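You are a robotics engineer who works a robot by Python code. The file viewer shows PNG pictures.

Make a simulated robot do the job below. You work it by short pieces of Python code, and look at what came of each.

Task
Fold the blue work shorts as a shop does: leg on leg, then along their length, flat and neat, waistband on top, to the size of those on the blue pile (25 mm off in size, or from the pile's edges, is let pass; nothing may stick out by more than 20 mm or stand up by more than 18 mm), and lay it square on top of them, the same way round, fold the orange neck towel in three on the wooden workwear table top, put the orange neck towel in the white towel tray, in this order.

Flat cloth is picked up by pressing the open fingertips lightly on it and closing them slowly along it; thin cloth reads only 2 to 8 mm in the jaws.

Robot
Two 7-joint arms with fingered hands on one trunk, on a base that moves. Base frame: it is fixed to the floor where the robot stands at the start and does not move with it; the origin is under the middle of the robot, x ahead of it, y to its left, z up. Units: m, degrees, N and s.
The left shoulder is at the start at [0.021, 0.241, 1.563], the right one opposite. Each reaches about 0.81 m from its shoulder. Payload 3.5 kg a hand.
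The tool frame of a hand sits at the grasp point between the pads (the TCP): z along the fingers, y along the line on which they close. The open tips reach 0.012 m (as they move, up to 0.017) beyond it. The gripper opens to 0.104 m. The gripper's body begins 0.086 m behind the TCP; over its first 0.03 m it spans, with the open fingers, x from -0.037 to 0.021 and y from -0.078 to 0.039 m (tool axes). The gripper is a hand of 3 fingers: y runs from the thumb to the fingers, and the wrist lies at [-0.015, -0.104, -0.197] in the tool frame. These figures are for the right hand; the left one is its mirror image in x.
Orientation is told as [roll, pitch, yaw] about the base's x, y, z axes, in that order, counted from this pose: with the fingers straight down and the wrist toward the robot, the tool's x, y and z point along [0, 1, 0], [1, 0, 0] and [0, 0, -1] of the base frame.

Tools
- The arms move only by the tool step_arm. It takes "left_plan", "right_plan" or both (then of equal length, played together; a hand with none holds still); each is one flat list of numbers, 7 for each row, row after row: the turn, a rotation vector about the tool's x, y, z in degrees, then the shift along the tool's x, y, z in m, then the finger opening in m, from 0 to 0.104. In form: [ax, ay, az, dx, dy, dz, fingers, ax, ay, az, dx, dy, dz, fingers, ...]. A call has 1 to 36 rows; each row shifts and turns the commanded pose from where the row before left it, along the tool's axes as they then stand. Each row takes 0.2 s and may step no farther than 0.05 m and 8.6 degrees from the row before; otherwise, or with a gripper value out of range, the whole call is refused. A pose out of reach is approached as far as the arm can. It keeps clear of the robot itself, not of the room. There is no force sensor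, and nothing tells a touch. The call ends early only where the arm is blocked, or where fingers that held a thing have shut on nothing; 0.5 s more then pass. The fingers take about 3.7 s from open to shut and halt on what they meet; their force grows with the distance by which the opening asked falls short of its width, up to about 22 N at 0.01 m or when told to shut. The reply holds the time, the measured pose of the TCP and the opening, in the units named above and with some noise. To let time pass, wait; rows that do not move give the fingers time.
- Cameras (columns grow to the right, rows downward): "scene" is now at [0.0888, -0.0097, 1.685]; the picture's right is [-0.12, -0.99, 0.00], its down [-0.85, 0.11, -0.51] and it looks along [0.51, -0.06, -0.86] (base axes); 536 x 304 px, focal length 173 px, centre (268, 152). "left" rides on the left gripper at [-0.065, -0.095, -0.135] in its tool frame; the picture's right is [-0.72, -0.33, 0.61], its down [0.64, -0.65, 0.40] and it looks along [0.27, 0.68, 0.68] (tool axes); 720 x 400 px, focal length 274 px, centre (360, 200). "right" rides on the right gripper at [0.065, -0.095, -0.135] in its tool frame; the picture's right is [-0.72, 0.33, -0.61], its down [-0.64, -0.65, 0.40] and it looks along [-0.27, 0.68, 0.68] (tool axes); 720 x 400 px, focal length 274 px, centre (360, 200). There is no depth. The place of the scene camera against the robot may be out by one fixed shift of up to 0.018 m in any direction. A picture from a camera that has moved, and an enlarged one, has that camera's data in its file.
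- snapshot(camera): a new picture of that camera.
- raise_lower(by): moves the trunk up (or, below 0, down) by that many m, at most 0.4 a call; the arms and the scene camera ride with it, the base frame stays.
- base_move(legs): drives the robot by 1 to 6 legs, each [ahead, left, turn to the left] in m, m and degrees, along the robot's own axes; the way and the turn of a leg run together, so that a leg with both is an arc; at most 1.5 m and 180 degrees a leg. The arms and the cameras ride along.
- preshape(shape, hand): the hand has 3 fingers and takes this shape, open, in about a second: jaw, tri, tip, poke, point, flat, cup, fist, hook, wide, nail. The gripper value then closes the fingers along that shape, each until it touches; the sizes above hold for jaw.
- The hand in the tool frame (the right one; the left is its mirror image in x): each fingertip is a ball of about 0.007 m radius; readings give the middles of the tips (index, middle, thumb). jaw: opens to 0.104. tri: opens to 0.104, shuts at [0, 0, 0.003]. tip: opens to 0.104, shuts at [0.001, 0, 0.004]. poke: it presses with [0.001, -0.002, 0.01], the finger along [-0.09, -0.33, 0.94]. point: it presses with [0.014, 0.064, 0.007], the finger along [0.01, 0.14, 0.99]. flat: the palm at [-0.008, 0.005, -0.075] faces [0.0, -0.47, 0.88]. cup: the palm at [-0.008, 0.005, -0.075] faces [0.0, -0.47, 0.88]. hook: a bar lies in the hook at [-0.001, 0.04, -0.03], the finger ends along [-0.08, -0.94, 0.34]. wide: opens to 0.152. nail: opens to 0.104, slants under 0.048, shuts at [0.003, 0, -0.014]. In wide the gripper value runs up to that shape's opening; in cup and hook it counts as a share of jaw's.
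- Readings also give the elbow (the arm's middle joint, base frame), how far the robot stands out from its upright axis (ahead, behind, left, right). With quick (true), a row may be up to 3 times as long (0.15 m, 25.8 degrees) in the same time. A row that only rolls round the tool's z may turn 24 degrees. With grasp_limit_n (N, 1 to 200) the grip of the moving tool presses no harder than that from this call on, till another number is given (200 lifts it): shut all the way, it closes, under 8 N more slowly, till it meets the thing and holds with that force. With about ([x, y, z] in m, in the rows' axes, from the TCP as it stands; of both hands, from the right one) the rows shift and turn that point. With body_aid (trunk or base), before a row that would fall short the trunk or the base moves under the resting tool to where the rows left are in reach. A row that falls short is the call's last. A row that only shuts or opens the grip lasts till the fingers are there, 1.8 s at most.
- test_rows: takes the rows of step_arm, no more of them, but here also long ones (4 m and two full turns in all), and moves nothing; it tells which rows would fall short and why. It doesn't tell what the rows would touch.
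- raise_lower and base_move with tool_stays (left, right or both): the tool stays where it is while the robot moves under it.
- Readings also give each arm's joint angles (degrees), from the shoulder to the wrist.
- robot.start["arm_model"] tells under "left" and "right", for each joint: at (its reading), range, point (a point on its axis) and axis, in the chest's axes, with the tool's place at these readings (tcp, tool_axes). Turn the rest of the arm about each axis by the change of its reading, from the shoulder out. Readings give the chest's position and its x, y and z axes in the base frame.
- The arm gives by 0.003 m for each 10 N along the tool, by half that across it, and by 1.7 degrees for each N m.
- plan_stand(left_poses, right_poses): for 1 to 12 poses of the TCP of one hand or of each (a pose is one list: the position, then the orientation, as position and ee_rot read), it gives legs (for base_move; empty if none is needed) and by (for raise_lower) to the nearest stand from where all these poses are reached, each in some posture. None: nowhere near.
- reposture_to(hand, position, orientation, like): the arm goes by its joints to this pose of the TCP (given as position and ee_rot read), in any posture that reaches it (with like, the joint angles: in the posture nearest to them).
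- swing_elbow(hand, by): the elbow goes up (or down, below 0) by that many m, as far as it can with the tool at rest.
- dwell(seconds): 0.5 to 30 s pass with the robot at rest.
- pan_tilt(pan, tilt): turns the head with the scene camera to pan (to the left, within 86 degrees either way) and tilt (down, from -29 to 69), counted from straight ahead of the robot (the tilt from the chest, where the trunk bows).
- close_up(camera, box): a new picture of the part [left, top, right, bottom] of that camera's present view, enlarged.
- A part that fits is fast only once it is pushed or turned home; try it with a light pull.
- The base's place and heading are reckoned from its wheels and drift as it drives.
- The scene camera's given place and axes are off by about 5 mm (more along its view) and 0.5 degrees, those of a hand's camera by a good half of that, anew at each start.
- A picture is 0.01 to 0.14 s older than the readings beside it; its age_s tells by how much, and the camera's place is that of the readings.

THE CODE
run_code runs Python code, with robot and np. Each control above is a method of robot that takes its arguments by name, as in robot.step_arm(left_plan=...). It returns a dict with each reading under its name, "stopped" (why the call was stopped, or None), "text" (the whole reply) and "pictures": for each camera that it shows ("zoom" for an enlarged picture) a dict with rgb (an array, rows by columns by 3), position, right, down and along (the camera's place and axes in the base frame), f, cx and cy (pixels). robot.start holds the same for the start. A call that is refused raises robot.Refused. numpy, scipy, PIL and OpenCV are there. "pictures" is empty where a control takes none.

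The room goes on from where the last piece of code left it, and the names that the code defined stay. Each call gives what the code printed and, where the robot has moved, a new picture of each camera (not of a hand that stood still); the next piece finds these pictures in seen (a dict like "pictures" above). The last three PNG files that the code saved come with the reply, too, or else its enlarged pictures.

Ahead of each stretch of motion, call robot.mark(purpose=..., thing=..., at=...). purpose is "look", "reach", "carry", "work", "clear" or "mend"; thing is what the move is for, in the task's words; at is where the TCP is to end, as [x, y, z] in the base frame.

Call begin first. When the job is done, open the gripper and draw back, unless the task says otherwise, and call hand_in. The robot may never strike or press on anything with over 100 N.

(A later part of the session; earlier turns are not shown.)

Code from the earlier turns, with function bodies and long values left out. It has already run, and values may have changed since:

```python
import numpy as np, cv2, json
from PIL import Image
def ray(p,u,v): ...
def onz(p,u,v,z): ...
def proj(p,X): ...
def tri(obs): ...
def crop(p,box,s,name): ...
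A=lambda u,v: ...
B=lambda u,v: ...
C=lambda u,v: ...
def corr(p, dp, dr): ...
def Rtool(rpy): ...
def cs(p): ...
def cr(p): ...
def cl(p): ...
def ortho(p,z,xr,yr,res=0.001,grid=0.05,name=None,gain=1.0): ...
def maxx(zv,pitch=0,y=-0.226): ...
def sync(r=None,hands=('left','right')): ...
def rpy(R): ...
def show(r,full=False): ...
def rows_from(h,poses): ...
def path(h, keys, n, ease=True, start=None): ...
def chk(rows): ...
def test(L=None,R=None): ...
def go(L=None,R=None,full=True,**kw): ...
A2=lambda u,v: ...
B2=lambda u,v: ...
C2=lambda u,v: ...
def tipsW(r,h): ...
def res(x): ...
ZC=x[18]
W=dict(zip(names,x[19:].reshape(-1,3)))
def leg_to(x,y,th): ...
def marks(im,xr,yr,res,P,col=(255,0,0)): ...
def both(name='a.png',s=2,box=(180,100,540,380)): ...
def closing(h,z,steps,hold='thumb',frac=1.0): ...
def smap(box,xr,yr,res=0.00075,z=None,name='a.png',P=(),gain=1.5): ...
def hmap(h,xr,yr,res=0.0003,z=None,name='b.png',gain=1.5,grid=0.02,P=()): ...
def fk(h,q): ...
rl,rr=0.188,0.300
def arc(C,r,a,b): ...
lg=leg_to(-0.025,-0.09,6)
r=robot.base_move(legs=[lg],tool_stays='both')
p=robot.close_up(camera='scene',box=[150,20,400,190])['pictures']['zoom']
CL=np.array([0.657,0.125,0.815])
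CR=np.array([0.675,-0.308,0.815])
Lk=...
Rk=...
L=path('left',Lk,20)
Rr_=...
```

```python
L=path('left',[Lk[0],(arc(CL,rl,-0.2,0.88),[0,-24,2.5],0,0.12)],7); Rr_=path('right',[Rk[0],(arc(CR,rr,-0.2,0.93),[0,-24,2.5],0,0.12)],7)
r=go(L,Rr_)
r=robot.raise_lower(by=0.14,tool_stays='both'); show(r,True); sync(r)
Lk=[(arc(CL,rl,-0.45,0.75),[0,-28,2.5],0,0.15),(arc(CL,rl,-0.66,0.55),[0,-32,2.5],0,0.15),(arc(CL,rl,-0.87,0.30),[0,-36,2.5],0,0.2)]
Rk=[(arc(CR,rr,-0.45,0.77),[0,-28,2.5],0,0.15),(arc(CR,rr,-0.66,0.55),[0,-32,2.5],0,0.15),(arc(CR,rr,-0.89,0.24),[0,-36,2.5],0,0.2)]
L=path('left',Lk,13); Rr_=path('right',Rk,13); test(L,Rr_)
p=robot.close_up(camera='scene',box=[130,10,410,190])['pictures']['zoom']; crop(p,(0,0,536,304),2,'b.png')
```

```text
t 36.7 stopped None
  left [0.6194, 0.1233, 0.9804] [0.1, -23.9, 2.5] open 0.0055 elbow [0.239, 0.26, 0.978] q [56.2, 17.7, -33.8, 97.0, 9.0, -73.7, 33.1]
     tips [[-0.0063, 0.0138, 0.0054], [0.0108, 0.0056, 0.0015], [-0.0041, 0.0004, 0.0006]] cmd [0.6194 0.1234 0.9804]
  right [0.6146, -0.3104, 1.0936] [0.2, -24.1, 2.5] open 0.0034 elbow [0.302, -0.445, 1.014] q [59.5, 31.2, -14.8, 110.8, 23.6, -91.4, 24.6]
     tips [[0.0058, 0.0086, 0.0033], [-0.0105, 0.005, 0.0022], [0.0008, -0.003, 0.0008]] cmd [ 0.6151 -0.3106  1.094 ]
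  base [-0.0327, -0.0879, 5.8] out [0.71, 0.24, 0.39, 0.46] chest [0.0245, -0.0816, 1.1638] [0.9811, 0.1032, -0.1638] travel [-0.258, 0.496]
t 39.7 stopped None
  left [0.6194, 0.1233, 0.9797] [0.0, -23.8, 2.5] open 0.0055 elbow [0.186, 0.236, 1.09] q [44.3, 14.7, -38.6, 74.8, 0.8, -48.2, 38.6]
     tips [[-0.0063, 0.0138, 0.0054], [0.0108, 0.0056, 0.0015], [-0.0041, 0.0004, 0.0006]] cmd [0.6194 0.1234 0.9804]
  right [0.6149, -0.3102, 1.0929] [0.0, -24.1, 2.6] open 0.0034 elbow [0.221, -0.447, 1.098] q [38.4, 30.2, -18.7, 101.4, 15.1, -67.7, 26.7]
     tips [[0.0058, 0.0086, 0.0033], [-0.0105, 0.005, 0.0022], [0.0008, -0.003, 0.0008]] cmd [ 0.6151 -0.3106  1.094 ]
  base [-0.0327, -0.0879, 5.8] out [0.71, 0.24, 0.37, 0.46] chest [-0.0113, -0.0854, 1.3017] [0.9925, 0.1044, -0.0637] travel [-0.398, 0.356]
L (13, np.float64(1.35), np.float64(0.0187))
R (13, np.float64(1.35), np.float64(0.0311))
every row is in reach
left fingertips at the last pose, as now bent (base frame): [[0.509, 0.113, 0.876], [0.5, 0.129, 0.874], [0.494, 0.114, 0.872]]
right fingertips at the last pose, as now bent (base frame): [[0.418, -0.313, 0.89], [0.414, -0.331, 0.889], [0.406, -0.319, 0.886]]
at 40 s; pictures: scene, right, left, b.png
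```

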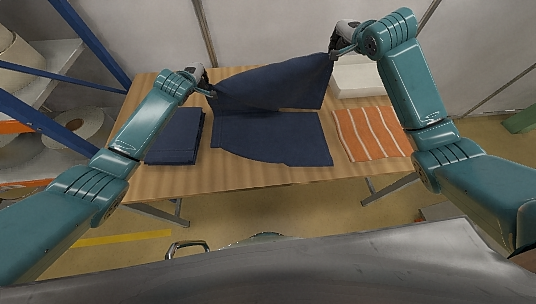

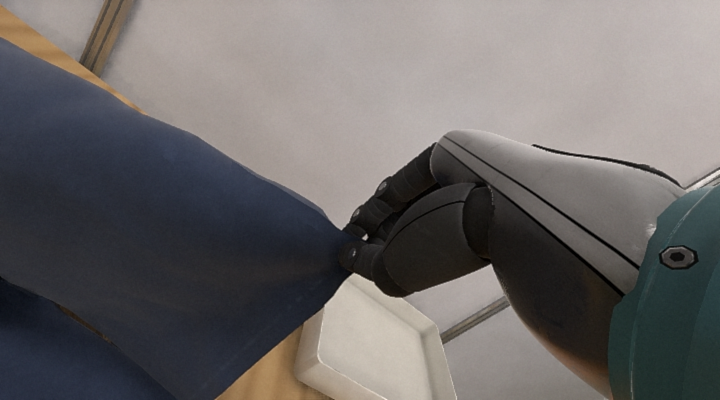

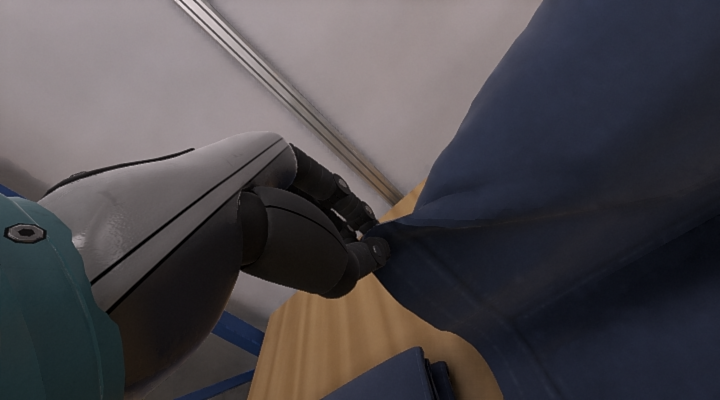

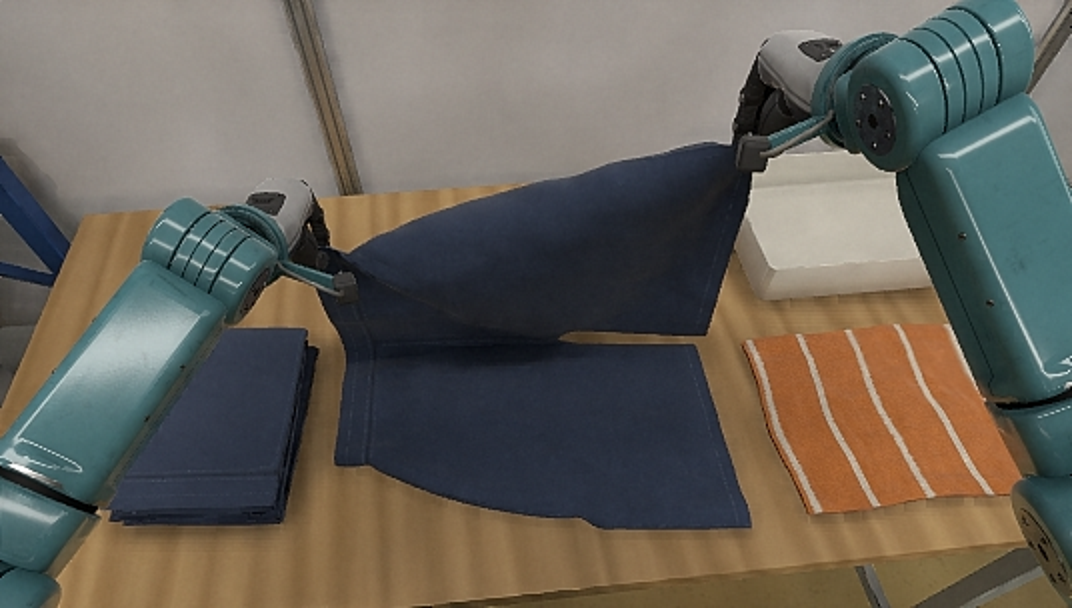

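```python
r=go(L,Rr_)
p=robot.close_up(camera='scene',box=[180,70,380,190])['pictures']['zoom']; crop(p,(0,0,536,304),2,'b.png')
smap([180,70,380,190],(0.3,0.8),(-0.45,0.3),P=W.values());
```

```text
t 42.9 stopped None
  left [0.4936, 0.1184, 0.8718] [0.1, -36.2, 2.2] open 0.0055 elbow [0.033, 0.221, 1.011] q [9.6, 14.0, -29.0, 88.4, -42.7, -27.4, 62.0]
     tips [[-0.0063, 0.0138, 0.0054], [0.0108, 0.0056, 0.0015], [-0.0041, 0.0, -0.0011]] cmd [0.4936 0.1179 0.8714]
  right [0.4076, -0.3196, 0.8882] [-0.2, -35.8, 2.6] open 0.0034 elbow [-0.059, -0.414, 1.029] q [-22.3, 16.0, -4.0, 114.8, -29.8, -19.8, 44.6]
     tips [[0.0058, 0.0086, 0.0033], [-0.0105, 0.005, 0.0022], [0.0005, -0.003, -0.0007]] cmd [ 0.4083 -0.3196  0.887 ]
  base [-0.0327, -0.0879, 5.8] out [0.57, 0.24, 0.37, 0.38] chest [-0.0119, -0.0855, 1.304] [0.9926, 0.1044, -0.0625] travel [-0.398, 0.356]
at 43 s; pictures: scene, right, left, b.png, a.png
```

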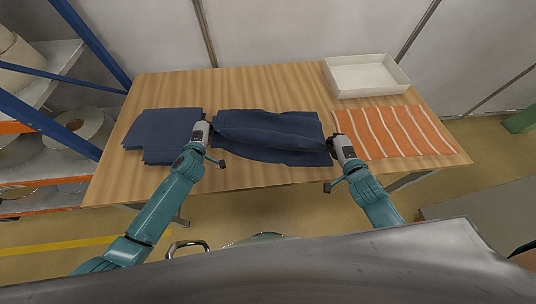

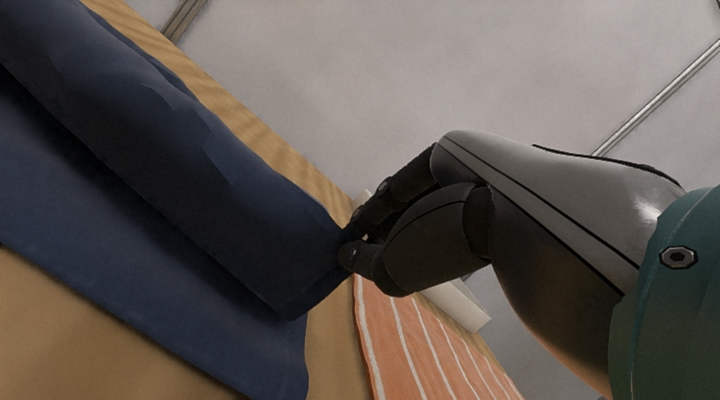

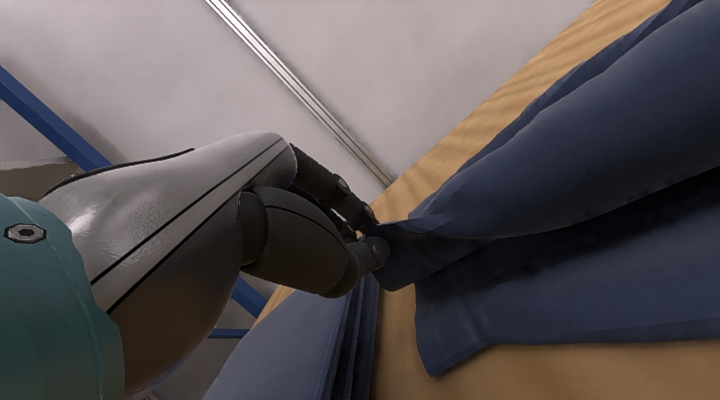

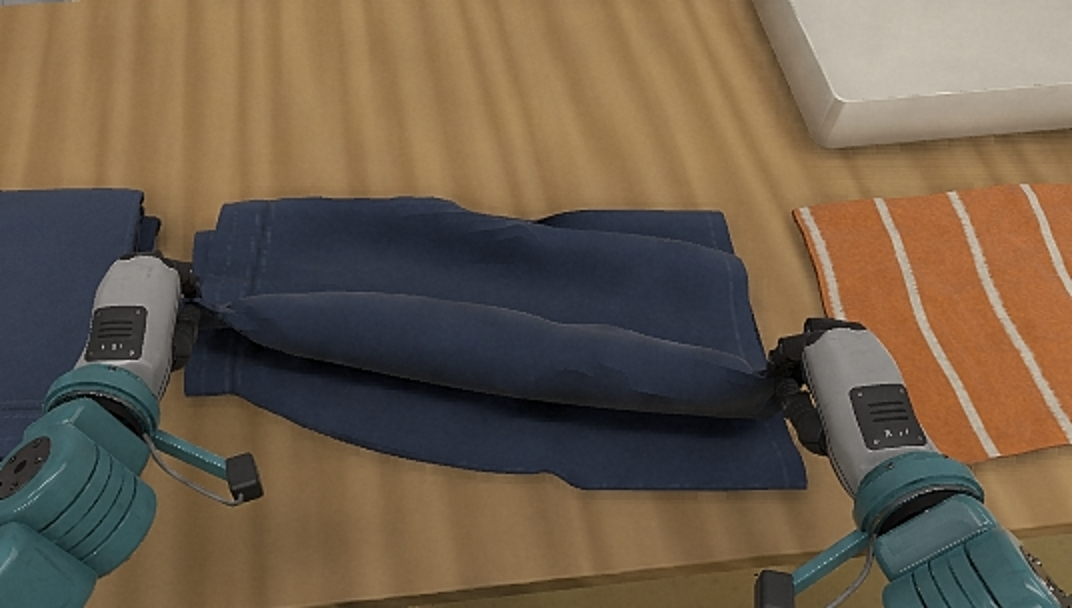

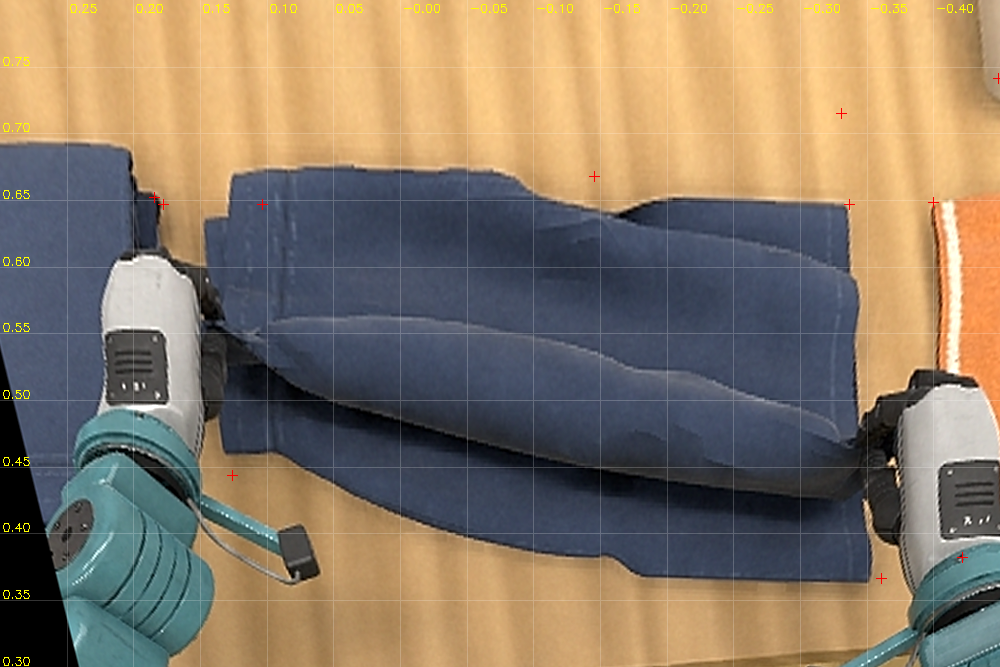

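```python
def zoomimg(cam,box,name,gamma=0.6,s=2):
    p=robot.close_up(camera=cam,box=box)['pictures']['zoom']
    im=Image.fromarray(p['rgb']); im=im.resize((im.width*s,im.height*s),Image.BICUBIC).point(lambda v:min(255,int(255*(v/255)**gamma))); im.save(name); return p
pa=zoomimg('scene',[255,100,345,170],'a.png')
pb=zoomimg('right',[0,0,420,400],'b.png')
pc=zoomimg('left',[330,0,720,400],'c.png')
```

```text
at 43 s; pictures: a.png, b.png, c.png
```

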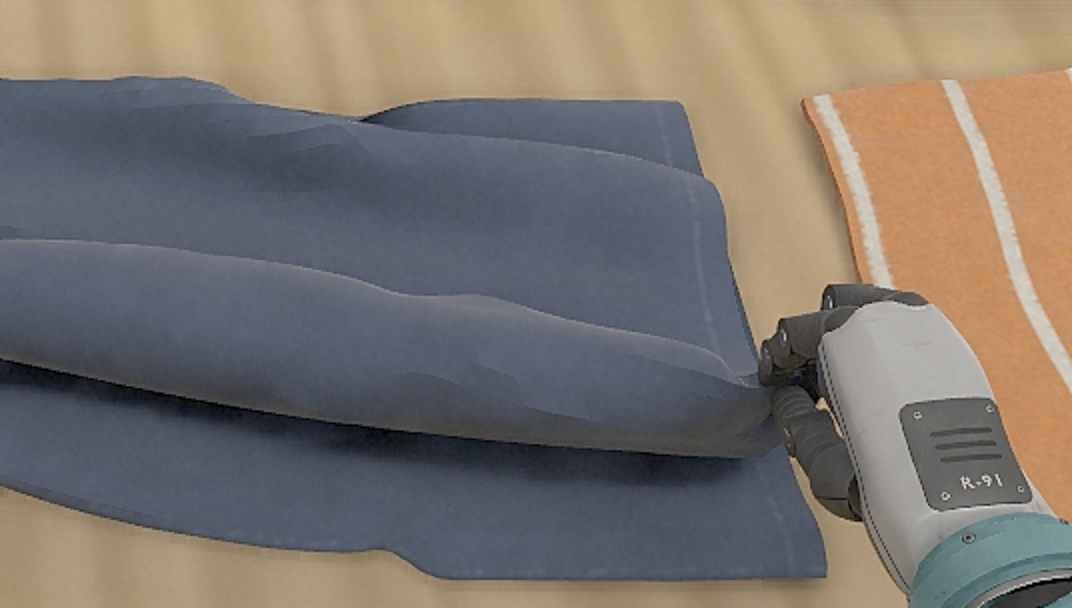

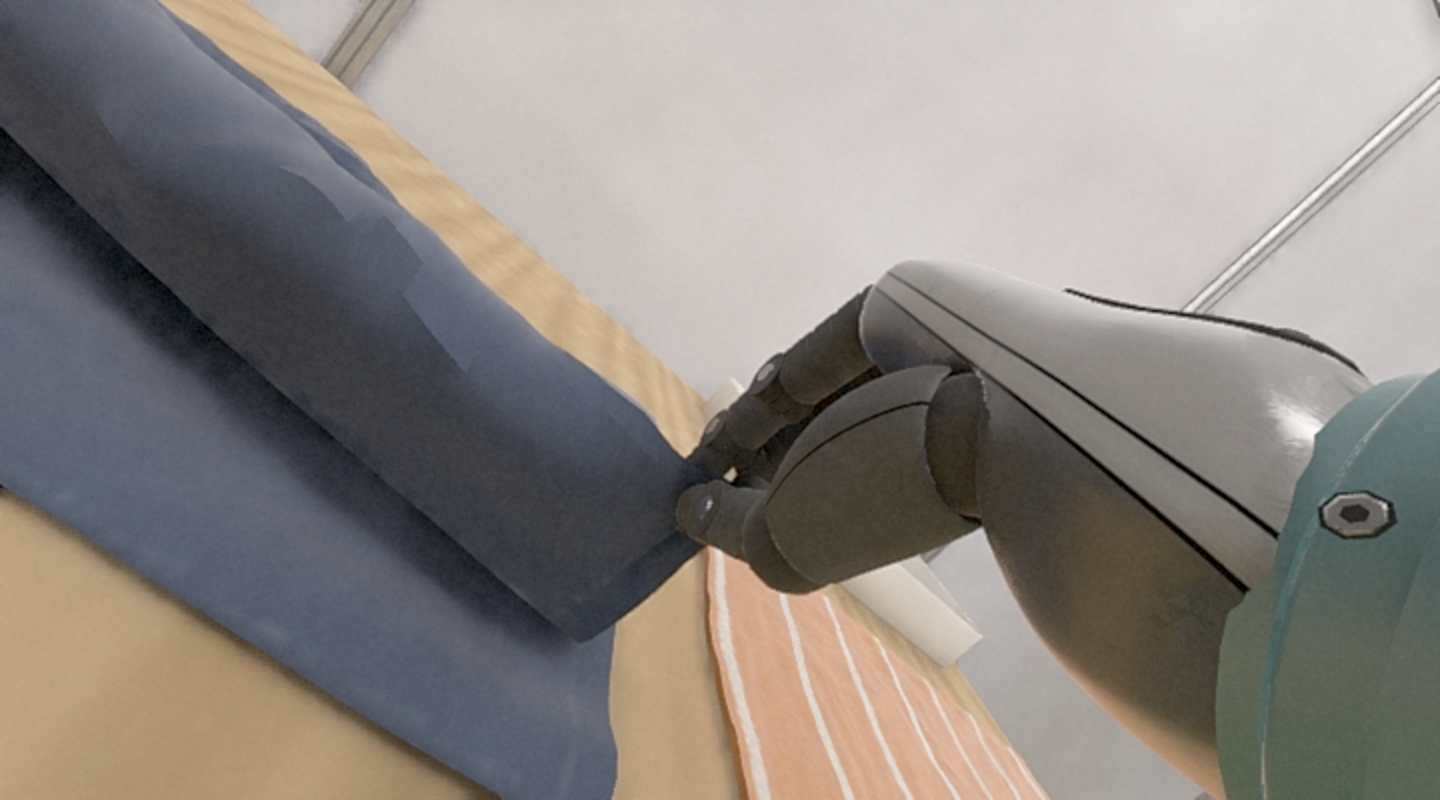

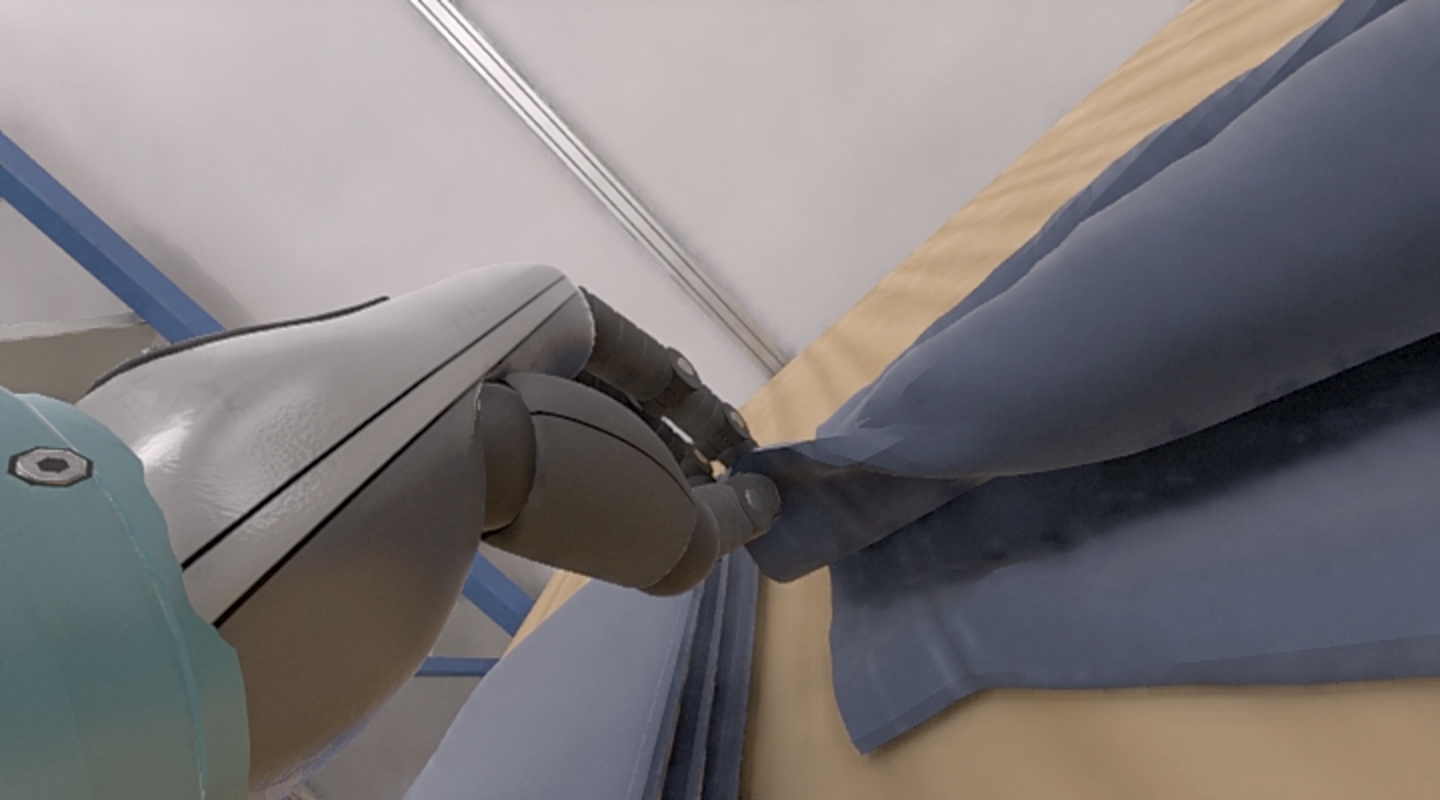

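```python
robot.mark(purpose='mend',thing='blue work shorts',at=[0.675,-0.312,1.095])
L=path('left',[([0.56,0.122,0.925],[0,-43,2.5],0,1),([0.66,0.128,0.988],[0,-50,2.5],0,1.2)],13)
Rr_=path('right',[([0.52,-0.315,0.99],[0,-43,2.5],0,1),([0.678,-0.312,1.095],[0,-50,2.5],0,1.2)],13)
test(L,Rr_)
r=go(L,Rr_)
pa=zoomimg('scene',[170,20,390,180],'a.png')
```

```text
L (13, np.float64(1.52), np.float64(0.0207))
R (13, np.float64(1.52), np.float64(0.0343))
every row is in reach
left fingertips at the last pose, as now bent (base frame): [[0.673, 0.123, 0.996], [0.666, 0.14, 0.993], [0.659, 0.124, 0.989]]
right fingertips at the last pose, as now bent (base frame): [[0.687, -0.306, 1.1], [0.683, -0.323, 1.098], [0.676, -0.311, 1.094]]
t 46.2 stopped None
  left [0.6598, 0.1282, 0.9886] [0.5, -50.0, 1.9] open 0.0054 elbow [0.165, 0.17, 1.06] q [35.3, 0.6, -16.9, 60.4, -60.8, -11.2, 70.0]
     tips [[-0.0063, 0.0138, 0.0054], [0.0108, 0.0056, 0.0015], [-0.0041, 0.0, -0.0011]] cmd [0.66  0.128 0.988]
  right [0.6782, -0.3117, 1.0958] [0.3, -49.9, 2.1] open 0.0032 elbow [0.204, -0.421, 1.072] q [32.7, 24.2, -16.9, 88.4, -10.9, -29.7, 39.2]
     tips [[0.0058, 0.0086, 0.0033], [-0.0105, 0.005, 0.0022], [0.0005, -0.003, -0.0007]] cmd [ 0.678 -0.312  1.095]
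  base [-0.0327, -0.0879, 5.8] out [0.74, 0.24, 0.3, 0.42] chest [-0.0116, -0.0854, 1.3031] [0.9925, 0.1044, -0.063] travel [-0.398, 0.356]
at 47 s; pictures: scene, right, left, a.png
```

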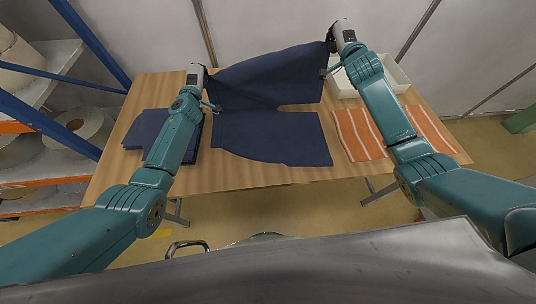

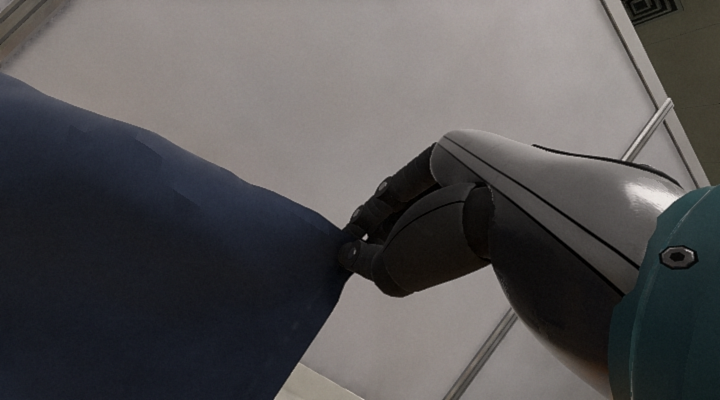

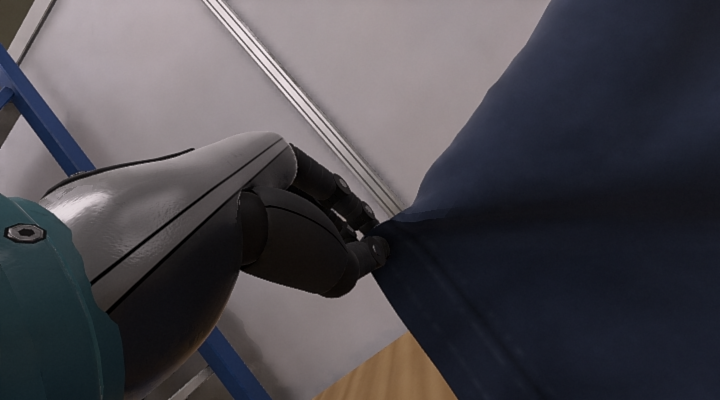

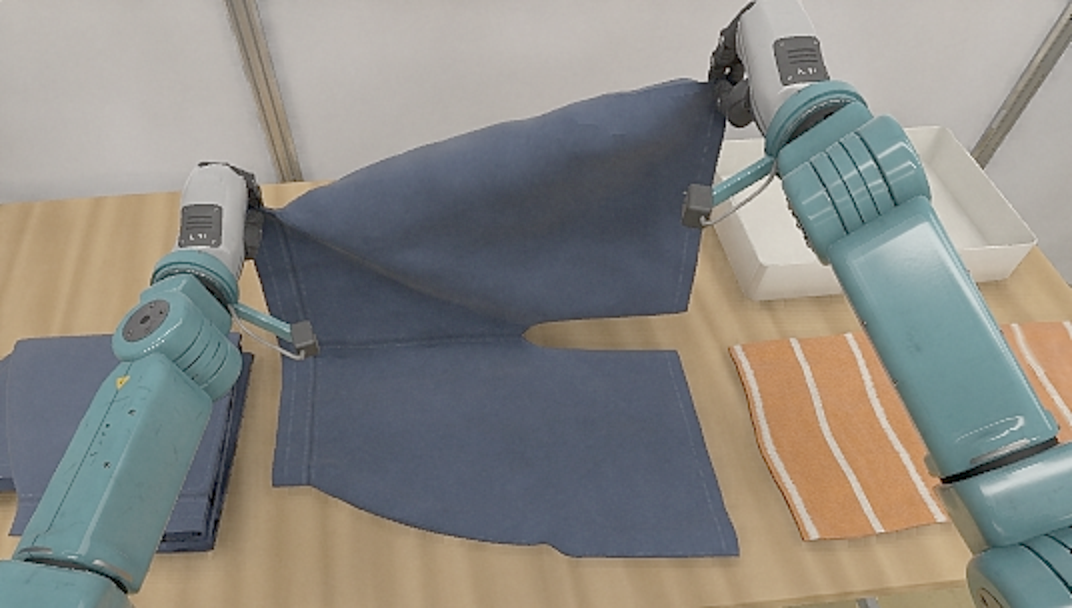

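```python
p=cs(pa)
for zz in (0.805,0.815,0.825,0.835,0.85): print(zz,onz(p,688/2,312/2,zz).round(3),onz(p,523/2,335/2,zz).round(3))
print('near leg',[onz(p,u/2,v/2,ZC).round(3) for u,v in [(273,486),(739,555),(678,351)]])
pb=zoomimg('right',[290,190,410,330],'b.png',0.45)
pc=zoomimg('left',[320,190,440,330],'c.png',0.45)
```

```text
0.805 [ 0.71  -0.362  0.805] [ 0.676 -0.149  0.805]
0.815 [ 0.699 -0.357  0.815] [ 0.666 -0.148  0.815]
0.825 [ 0.689 -0.353  0.825] [ 0.657 -0.147  0.825]
0.835 [ 0.679 -0.348  0.835] [ 0.647 -0.146  0.835]
0.85 [ 0.663 -0.342  0.85 ] [ 0.632 -0.145  0.85 ]
near leg [array([0.461, 0.132, 0.807]), array([ 0.366, -0.351,  0.807]), array([ 0.642, -0.337,  0.807])]
at 48 s; pictures: b.png, c.png
```

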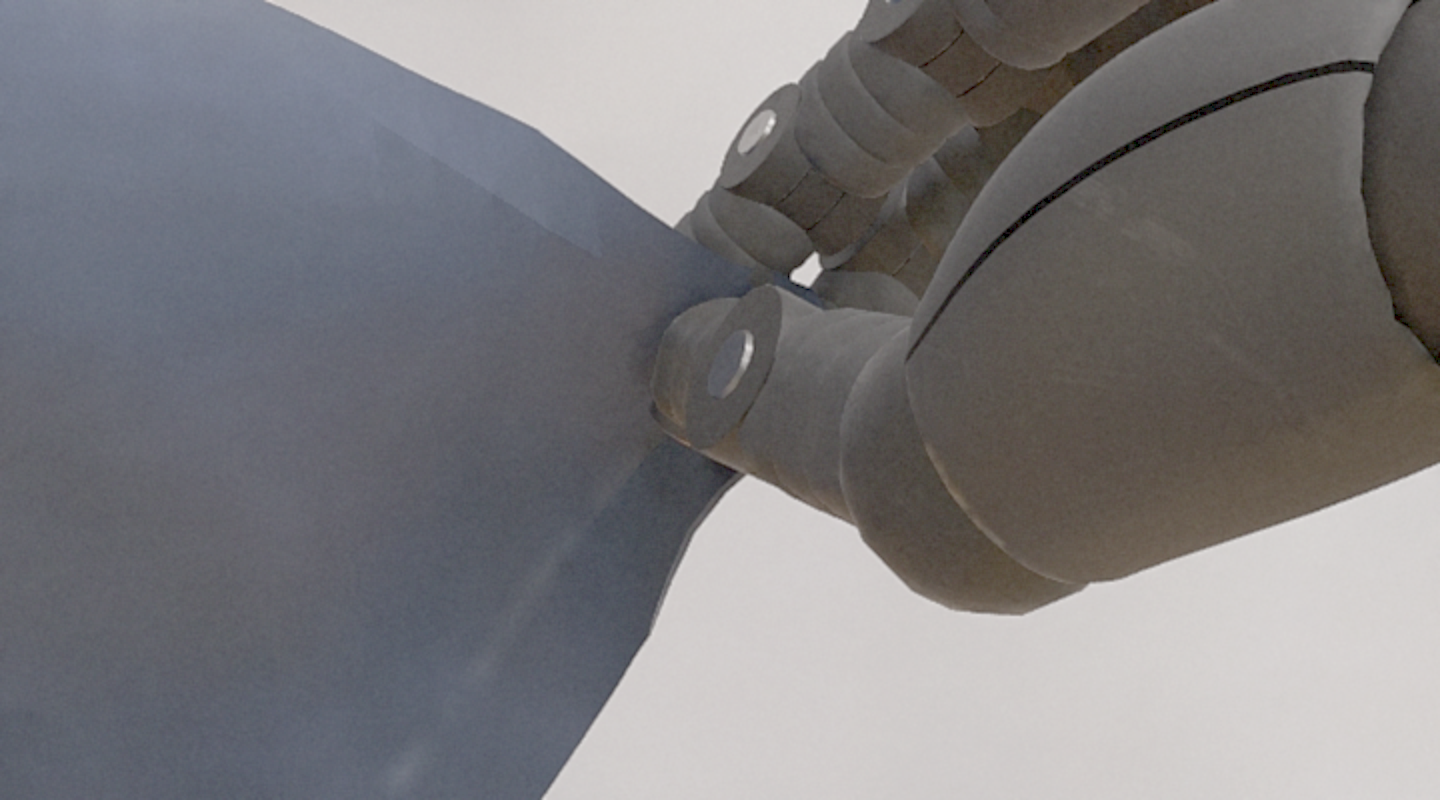

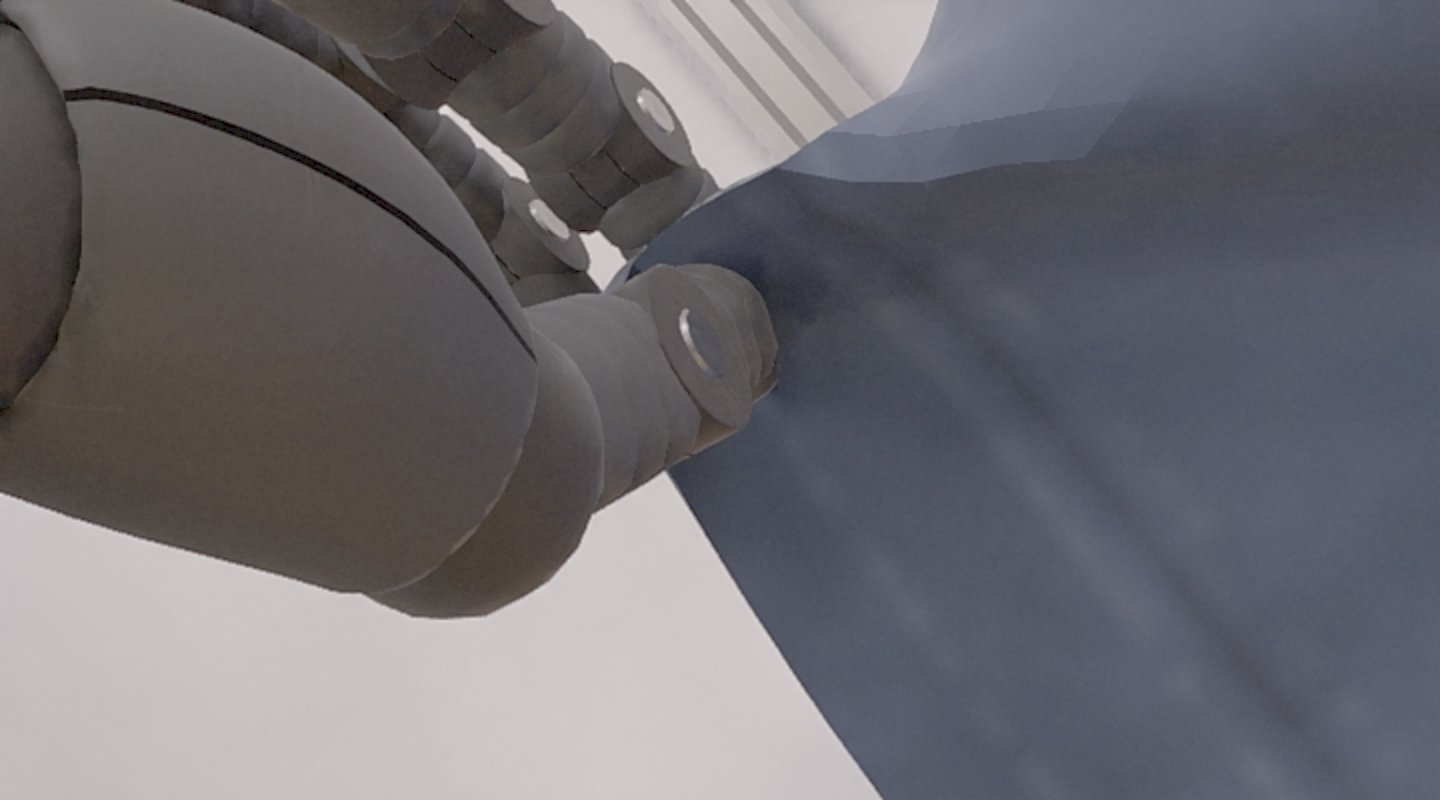

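```python
robot.mark(purpose='work',thing='blue work shorts',at=[0.38,-0.336,0.826])
o=[0,-50,2.5]
Lk=[([0.652,0.131,0.982],o,0,0.1),([0.615,0.129,0.966],o,0,0.16),([0.575,0.126,0.922],o,0,0.2),([0.535,0.123,0.882],o,0,0.22),([0.505,0.121,0.858],o,0,0.18)]
Rk=[([0.668,-0.321,1.076],o,0,0.1),([0.618,-0.323,1.062],o,0,0.16),([0.555,-0.326,0.999],o,0,0.2),([0.482,-0.330,0.926],o,0,0.22),([0.423,-0.333,0.872],o,0,0.18)]
L=path('left',Lk,20); Rr_=path('right',Rk,20)
print([round(float(np.linalg.norm(a[0]-b[0])),3) for a,b in zip(L,Rr_)])
test(L,Rr_)
r=go(L,Rr_)
pa=zoomimg('scene',[180,70,380,190],'b.png')
smap([180,70,380,190],(0.3,0.8),(-0.45,0.3),P=W.values());
```

```text
[0.456, 0.459, 0.461, 0.462, 0.462, 0.462, 0.462, 0.462, 0.461, 0.459, 0.459, 0.458, 0.458, 0.458, 0.458, 0.459, 0.459, 0.46, 0.461, 0.462]
L (20, np.float64(0.0), np.float64(0.0176))
R (20, np.float64(0.0), np.float64(0.0275))
every row is in reach
left fingertips at the last pose, as now bent (base frame): [[0.518, 0.116, 0.866], [0.511, 0.133, 0.862], [0.505, 0.117, 0.859]]
right fingertips at the last pose, as now bent (base frame): [[0.432, -0.327, 0.877], [0.428, -0.344, 0.876], [0.421, -0.332, 0.871]]
t 52.6 stopped None
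  left [0.505, 0.1212, 0.8581] [0.4, -50.0, 1.9] open 0.0054 elbow [0.044, 0.217, 1.012] q [12.1, 13.5, -34.1, 72.8, -100.9, -27.8, 121.6]
     tips [[-0.0063, 0.0138, 0.0054], [0.0108, 0.0056, 0.0015], [-0.0041, 0.0, -0.0011]] cmd [0.505 0.121 0.858]
  right [0.4231, -0.3327, 0.8732] [0.3, -50.1, 2.1] open 0.0032 elbow [-0.057, -0.329, 1.013] q [-19.0, -1.6, 11.3, 98.8, -34.3, 13.3, 36.2]
     tips [[0.0062, 0.0101, 0.0044], [-0.0105, 0.005, 0.0022], [0.0005, -0.003, -0.0007]] cmd [ 0.423 -0.333  0.872]
  base [-0.0327, -0.0879, 5.8] out [0.58, 0.24, 0.37, 0.35] chest [-0.0119, -0.0854, 1.3039] [0.9926, 0.1044, -0.0625] travel [-0.398, 0.356]
at 53 s; pictures: scene, right, left, b.png, a.png
```

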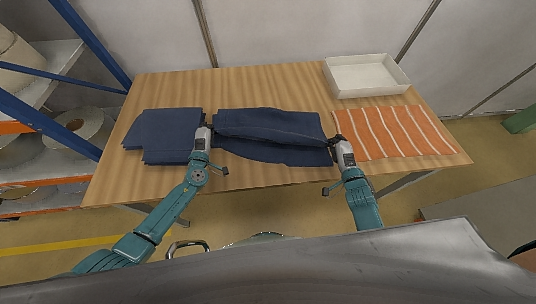

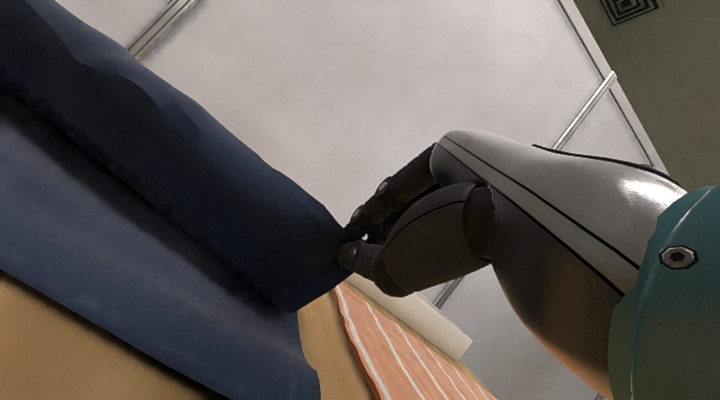

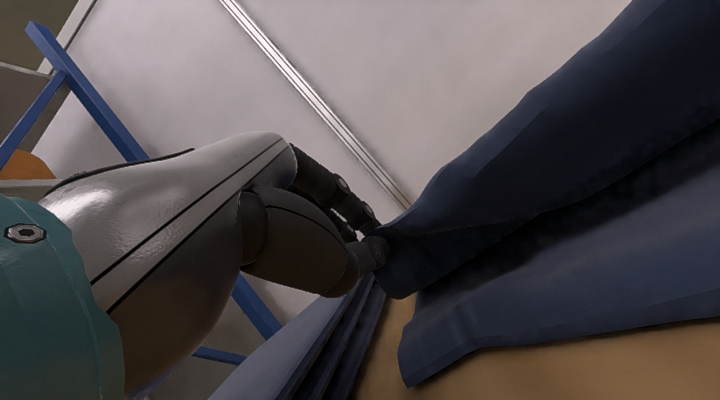

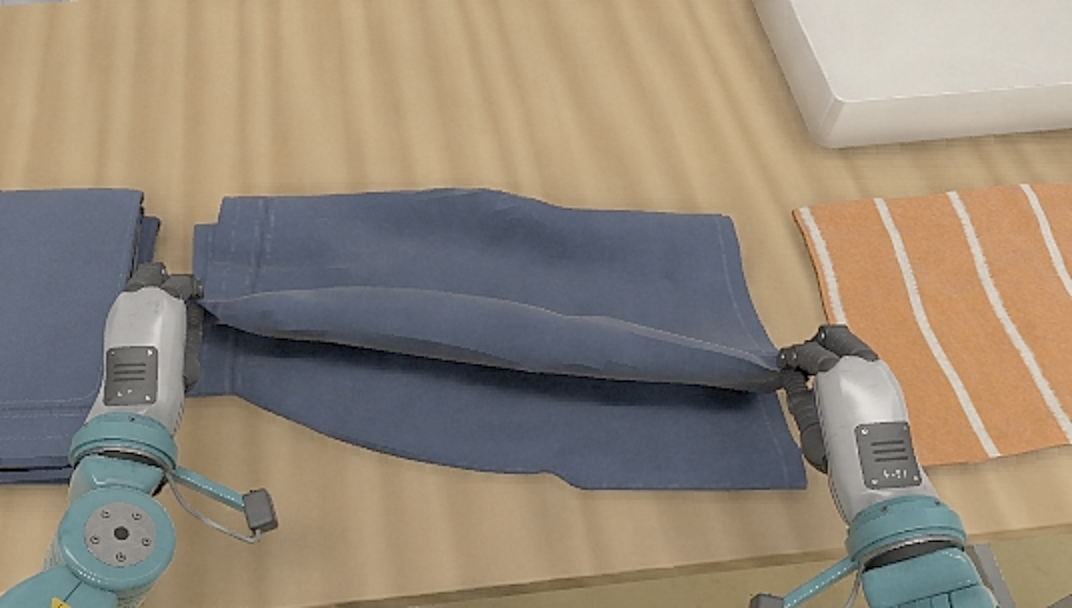

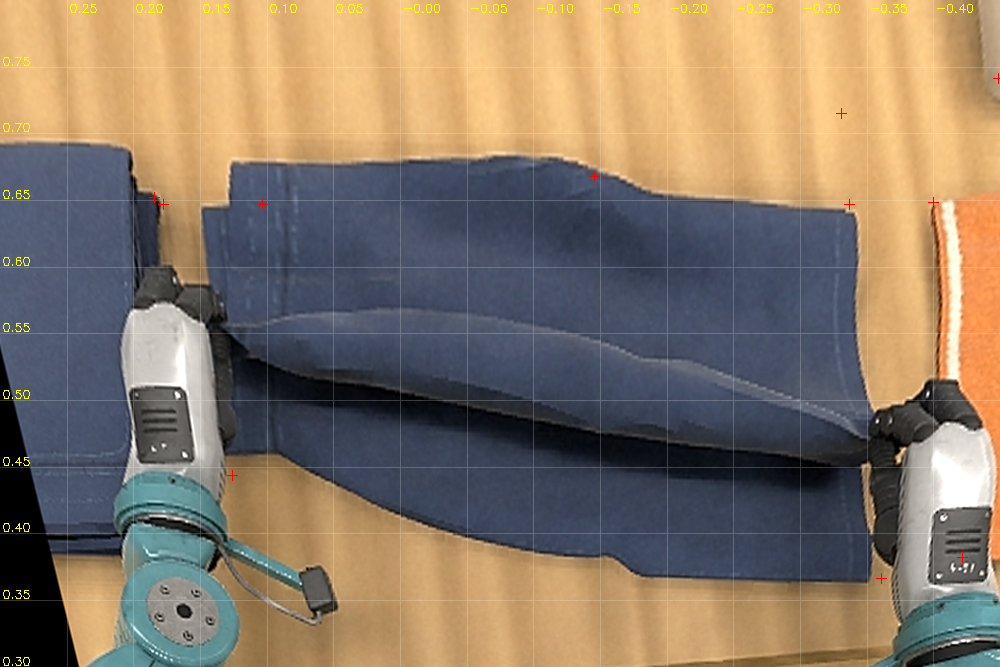

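```python
L=path('left',[([0.484,0.121,0.840],o,0),([0.468,0.121,0.827],o,0)],7)
Rr_=path('right',[([0.396,-0.335,0.845],o,0),([0.376,-0.337,0.827],o,0)],7)
r=go(L,Rr_)
pa=zoomimg('scene',[180,70,380,190],'b.png')
smap([180,70,380,190],(0.3,0.8),(-0.45,0.3),P=W.values());
```

```text
t 54.7 stopped None
  left [0.4679, 0.1211, 0.827] [0.5, -50.0, 1.9] open 0.0054 elbow [0.026, 0.226, 1.011] q [9.1, 15.9, -39.0, 71.0, -106.0, -34.2, 129.8]
     tips [[-0.0063, 0.0138, 0.0054], [0.0108, 0.0056, 0.0015], [-0.0041, 0.0, -0.0011]] cmd [0.468 0.121 0.827]
  right [0.3757, -0.3364, 0.8279] [0.4, -50.1, 1.9] open 0.0032 elbow [-0.078, -0.327, 1.021] q [-23.2, -2.6, 12.3, 91.0, -20.7, 24.7, 22.0]
     tips [[0.007, 0.0097, 0.0046], [-0.0105, 0.005, 0.0022], [0.0005, -0.003, -0.0007]] cmd [ 0.376 -0.337  0.827]
  base [-0.0327, -0.0879, 5.8] out [0.54, 0.24, 0.38, 0.34] chest [-0.0117, -0.0854, 1.304] [0.9926, 0.1045, -0.0626] travel [-0.398, 0.356]
at 55 s; pictures: scene, right, left, b.png, a.png
```

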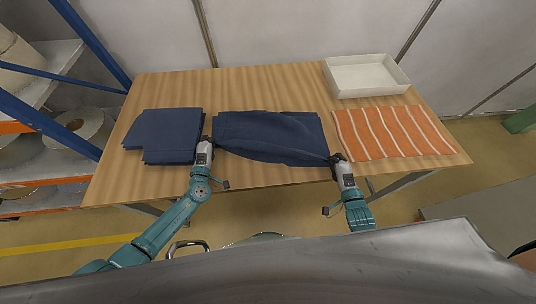

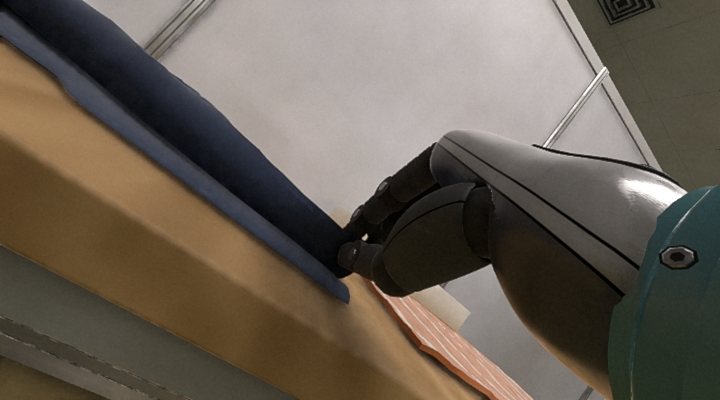

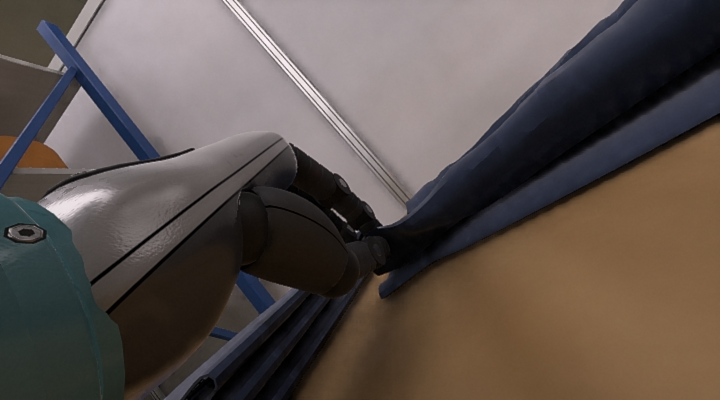

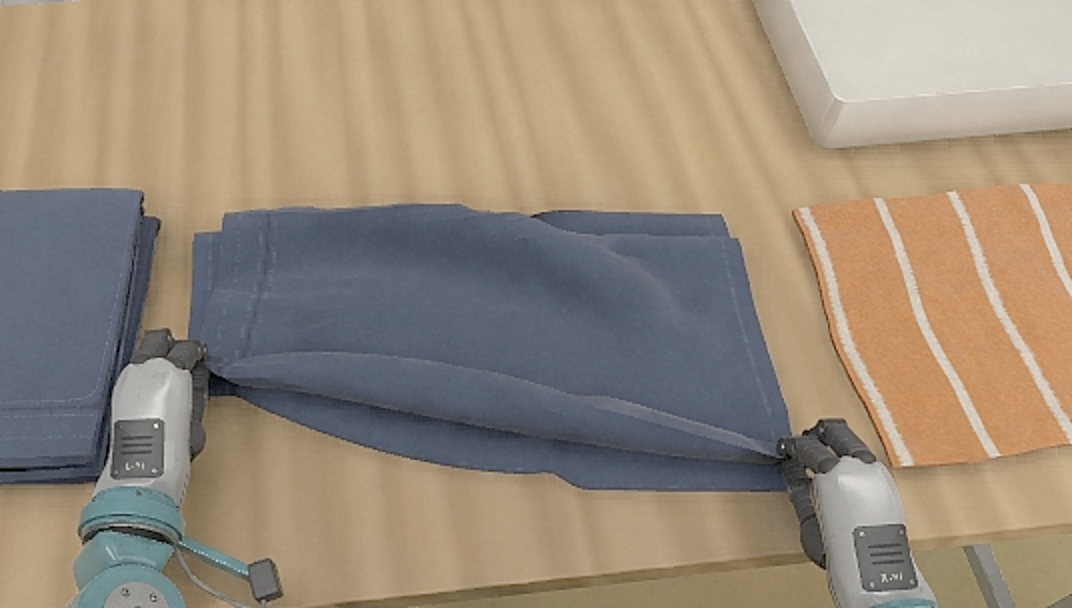

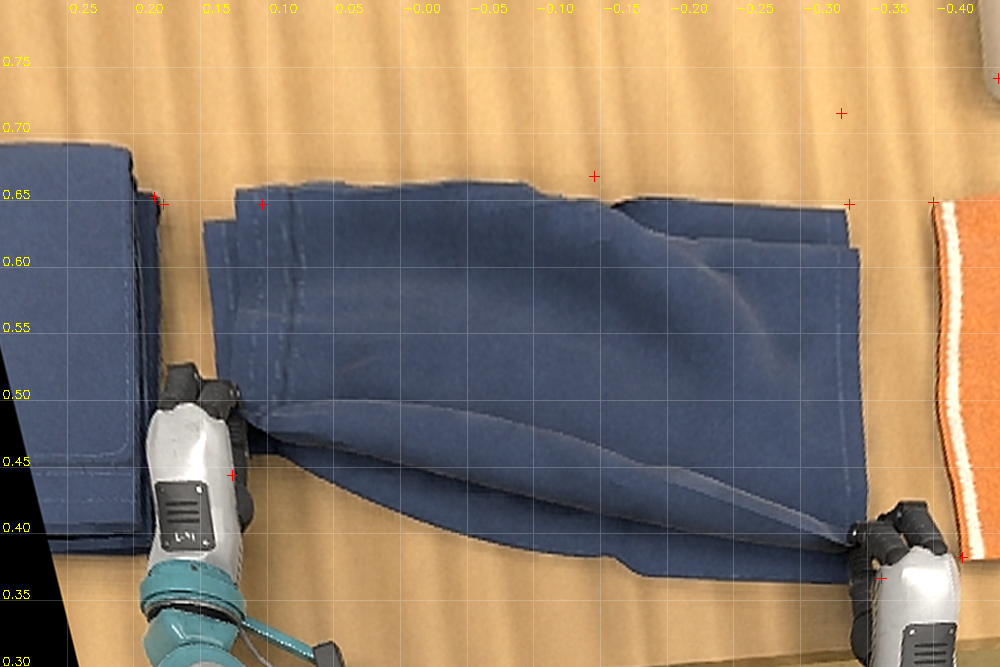

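```python
pa=zoomimg('scene',[200,100,260,150],'a.png',0.5)
pb=zoomimg('scene',[255,100,335,150],'b.png',0.5)
pc=zoomimg('left',[360,60,660,320],'c.png',0.45)
```

```text
at 55 s; pictures: a.png, b.png, c.png
```

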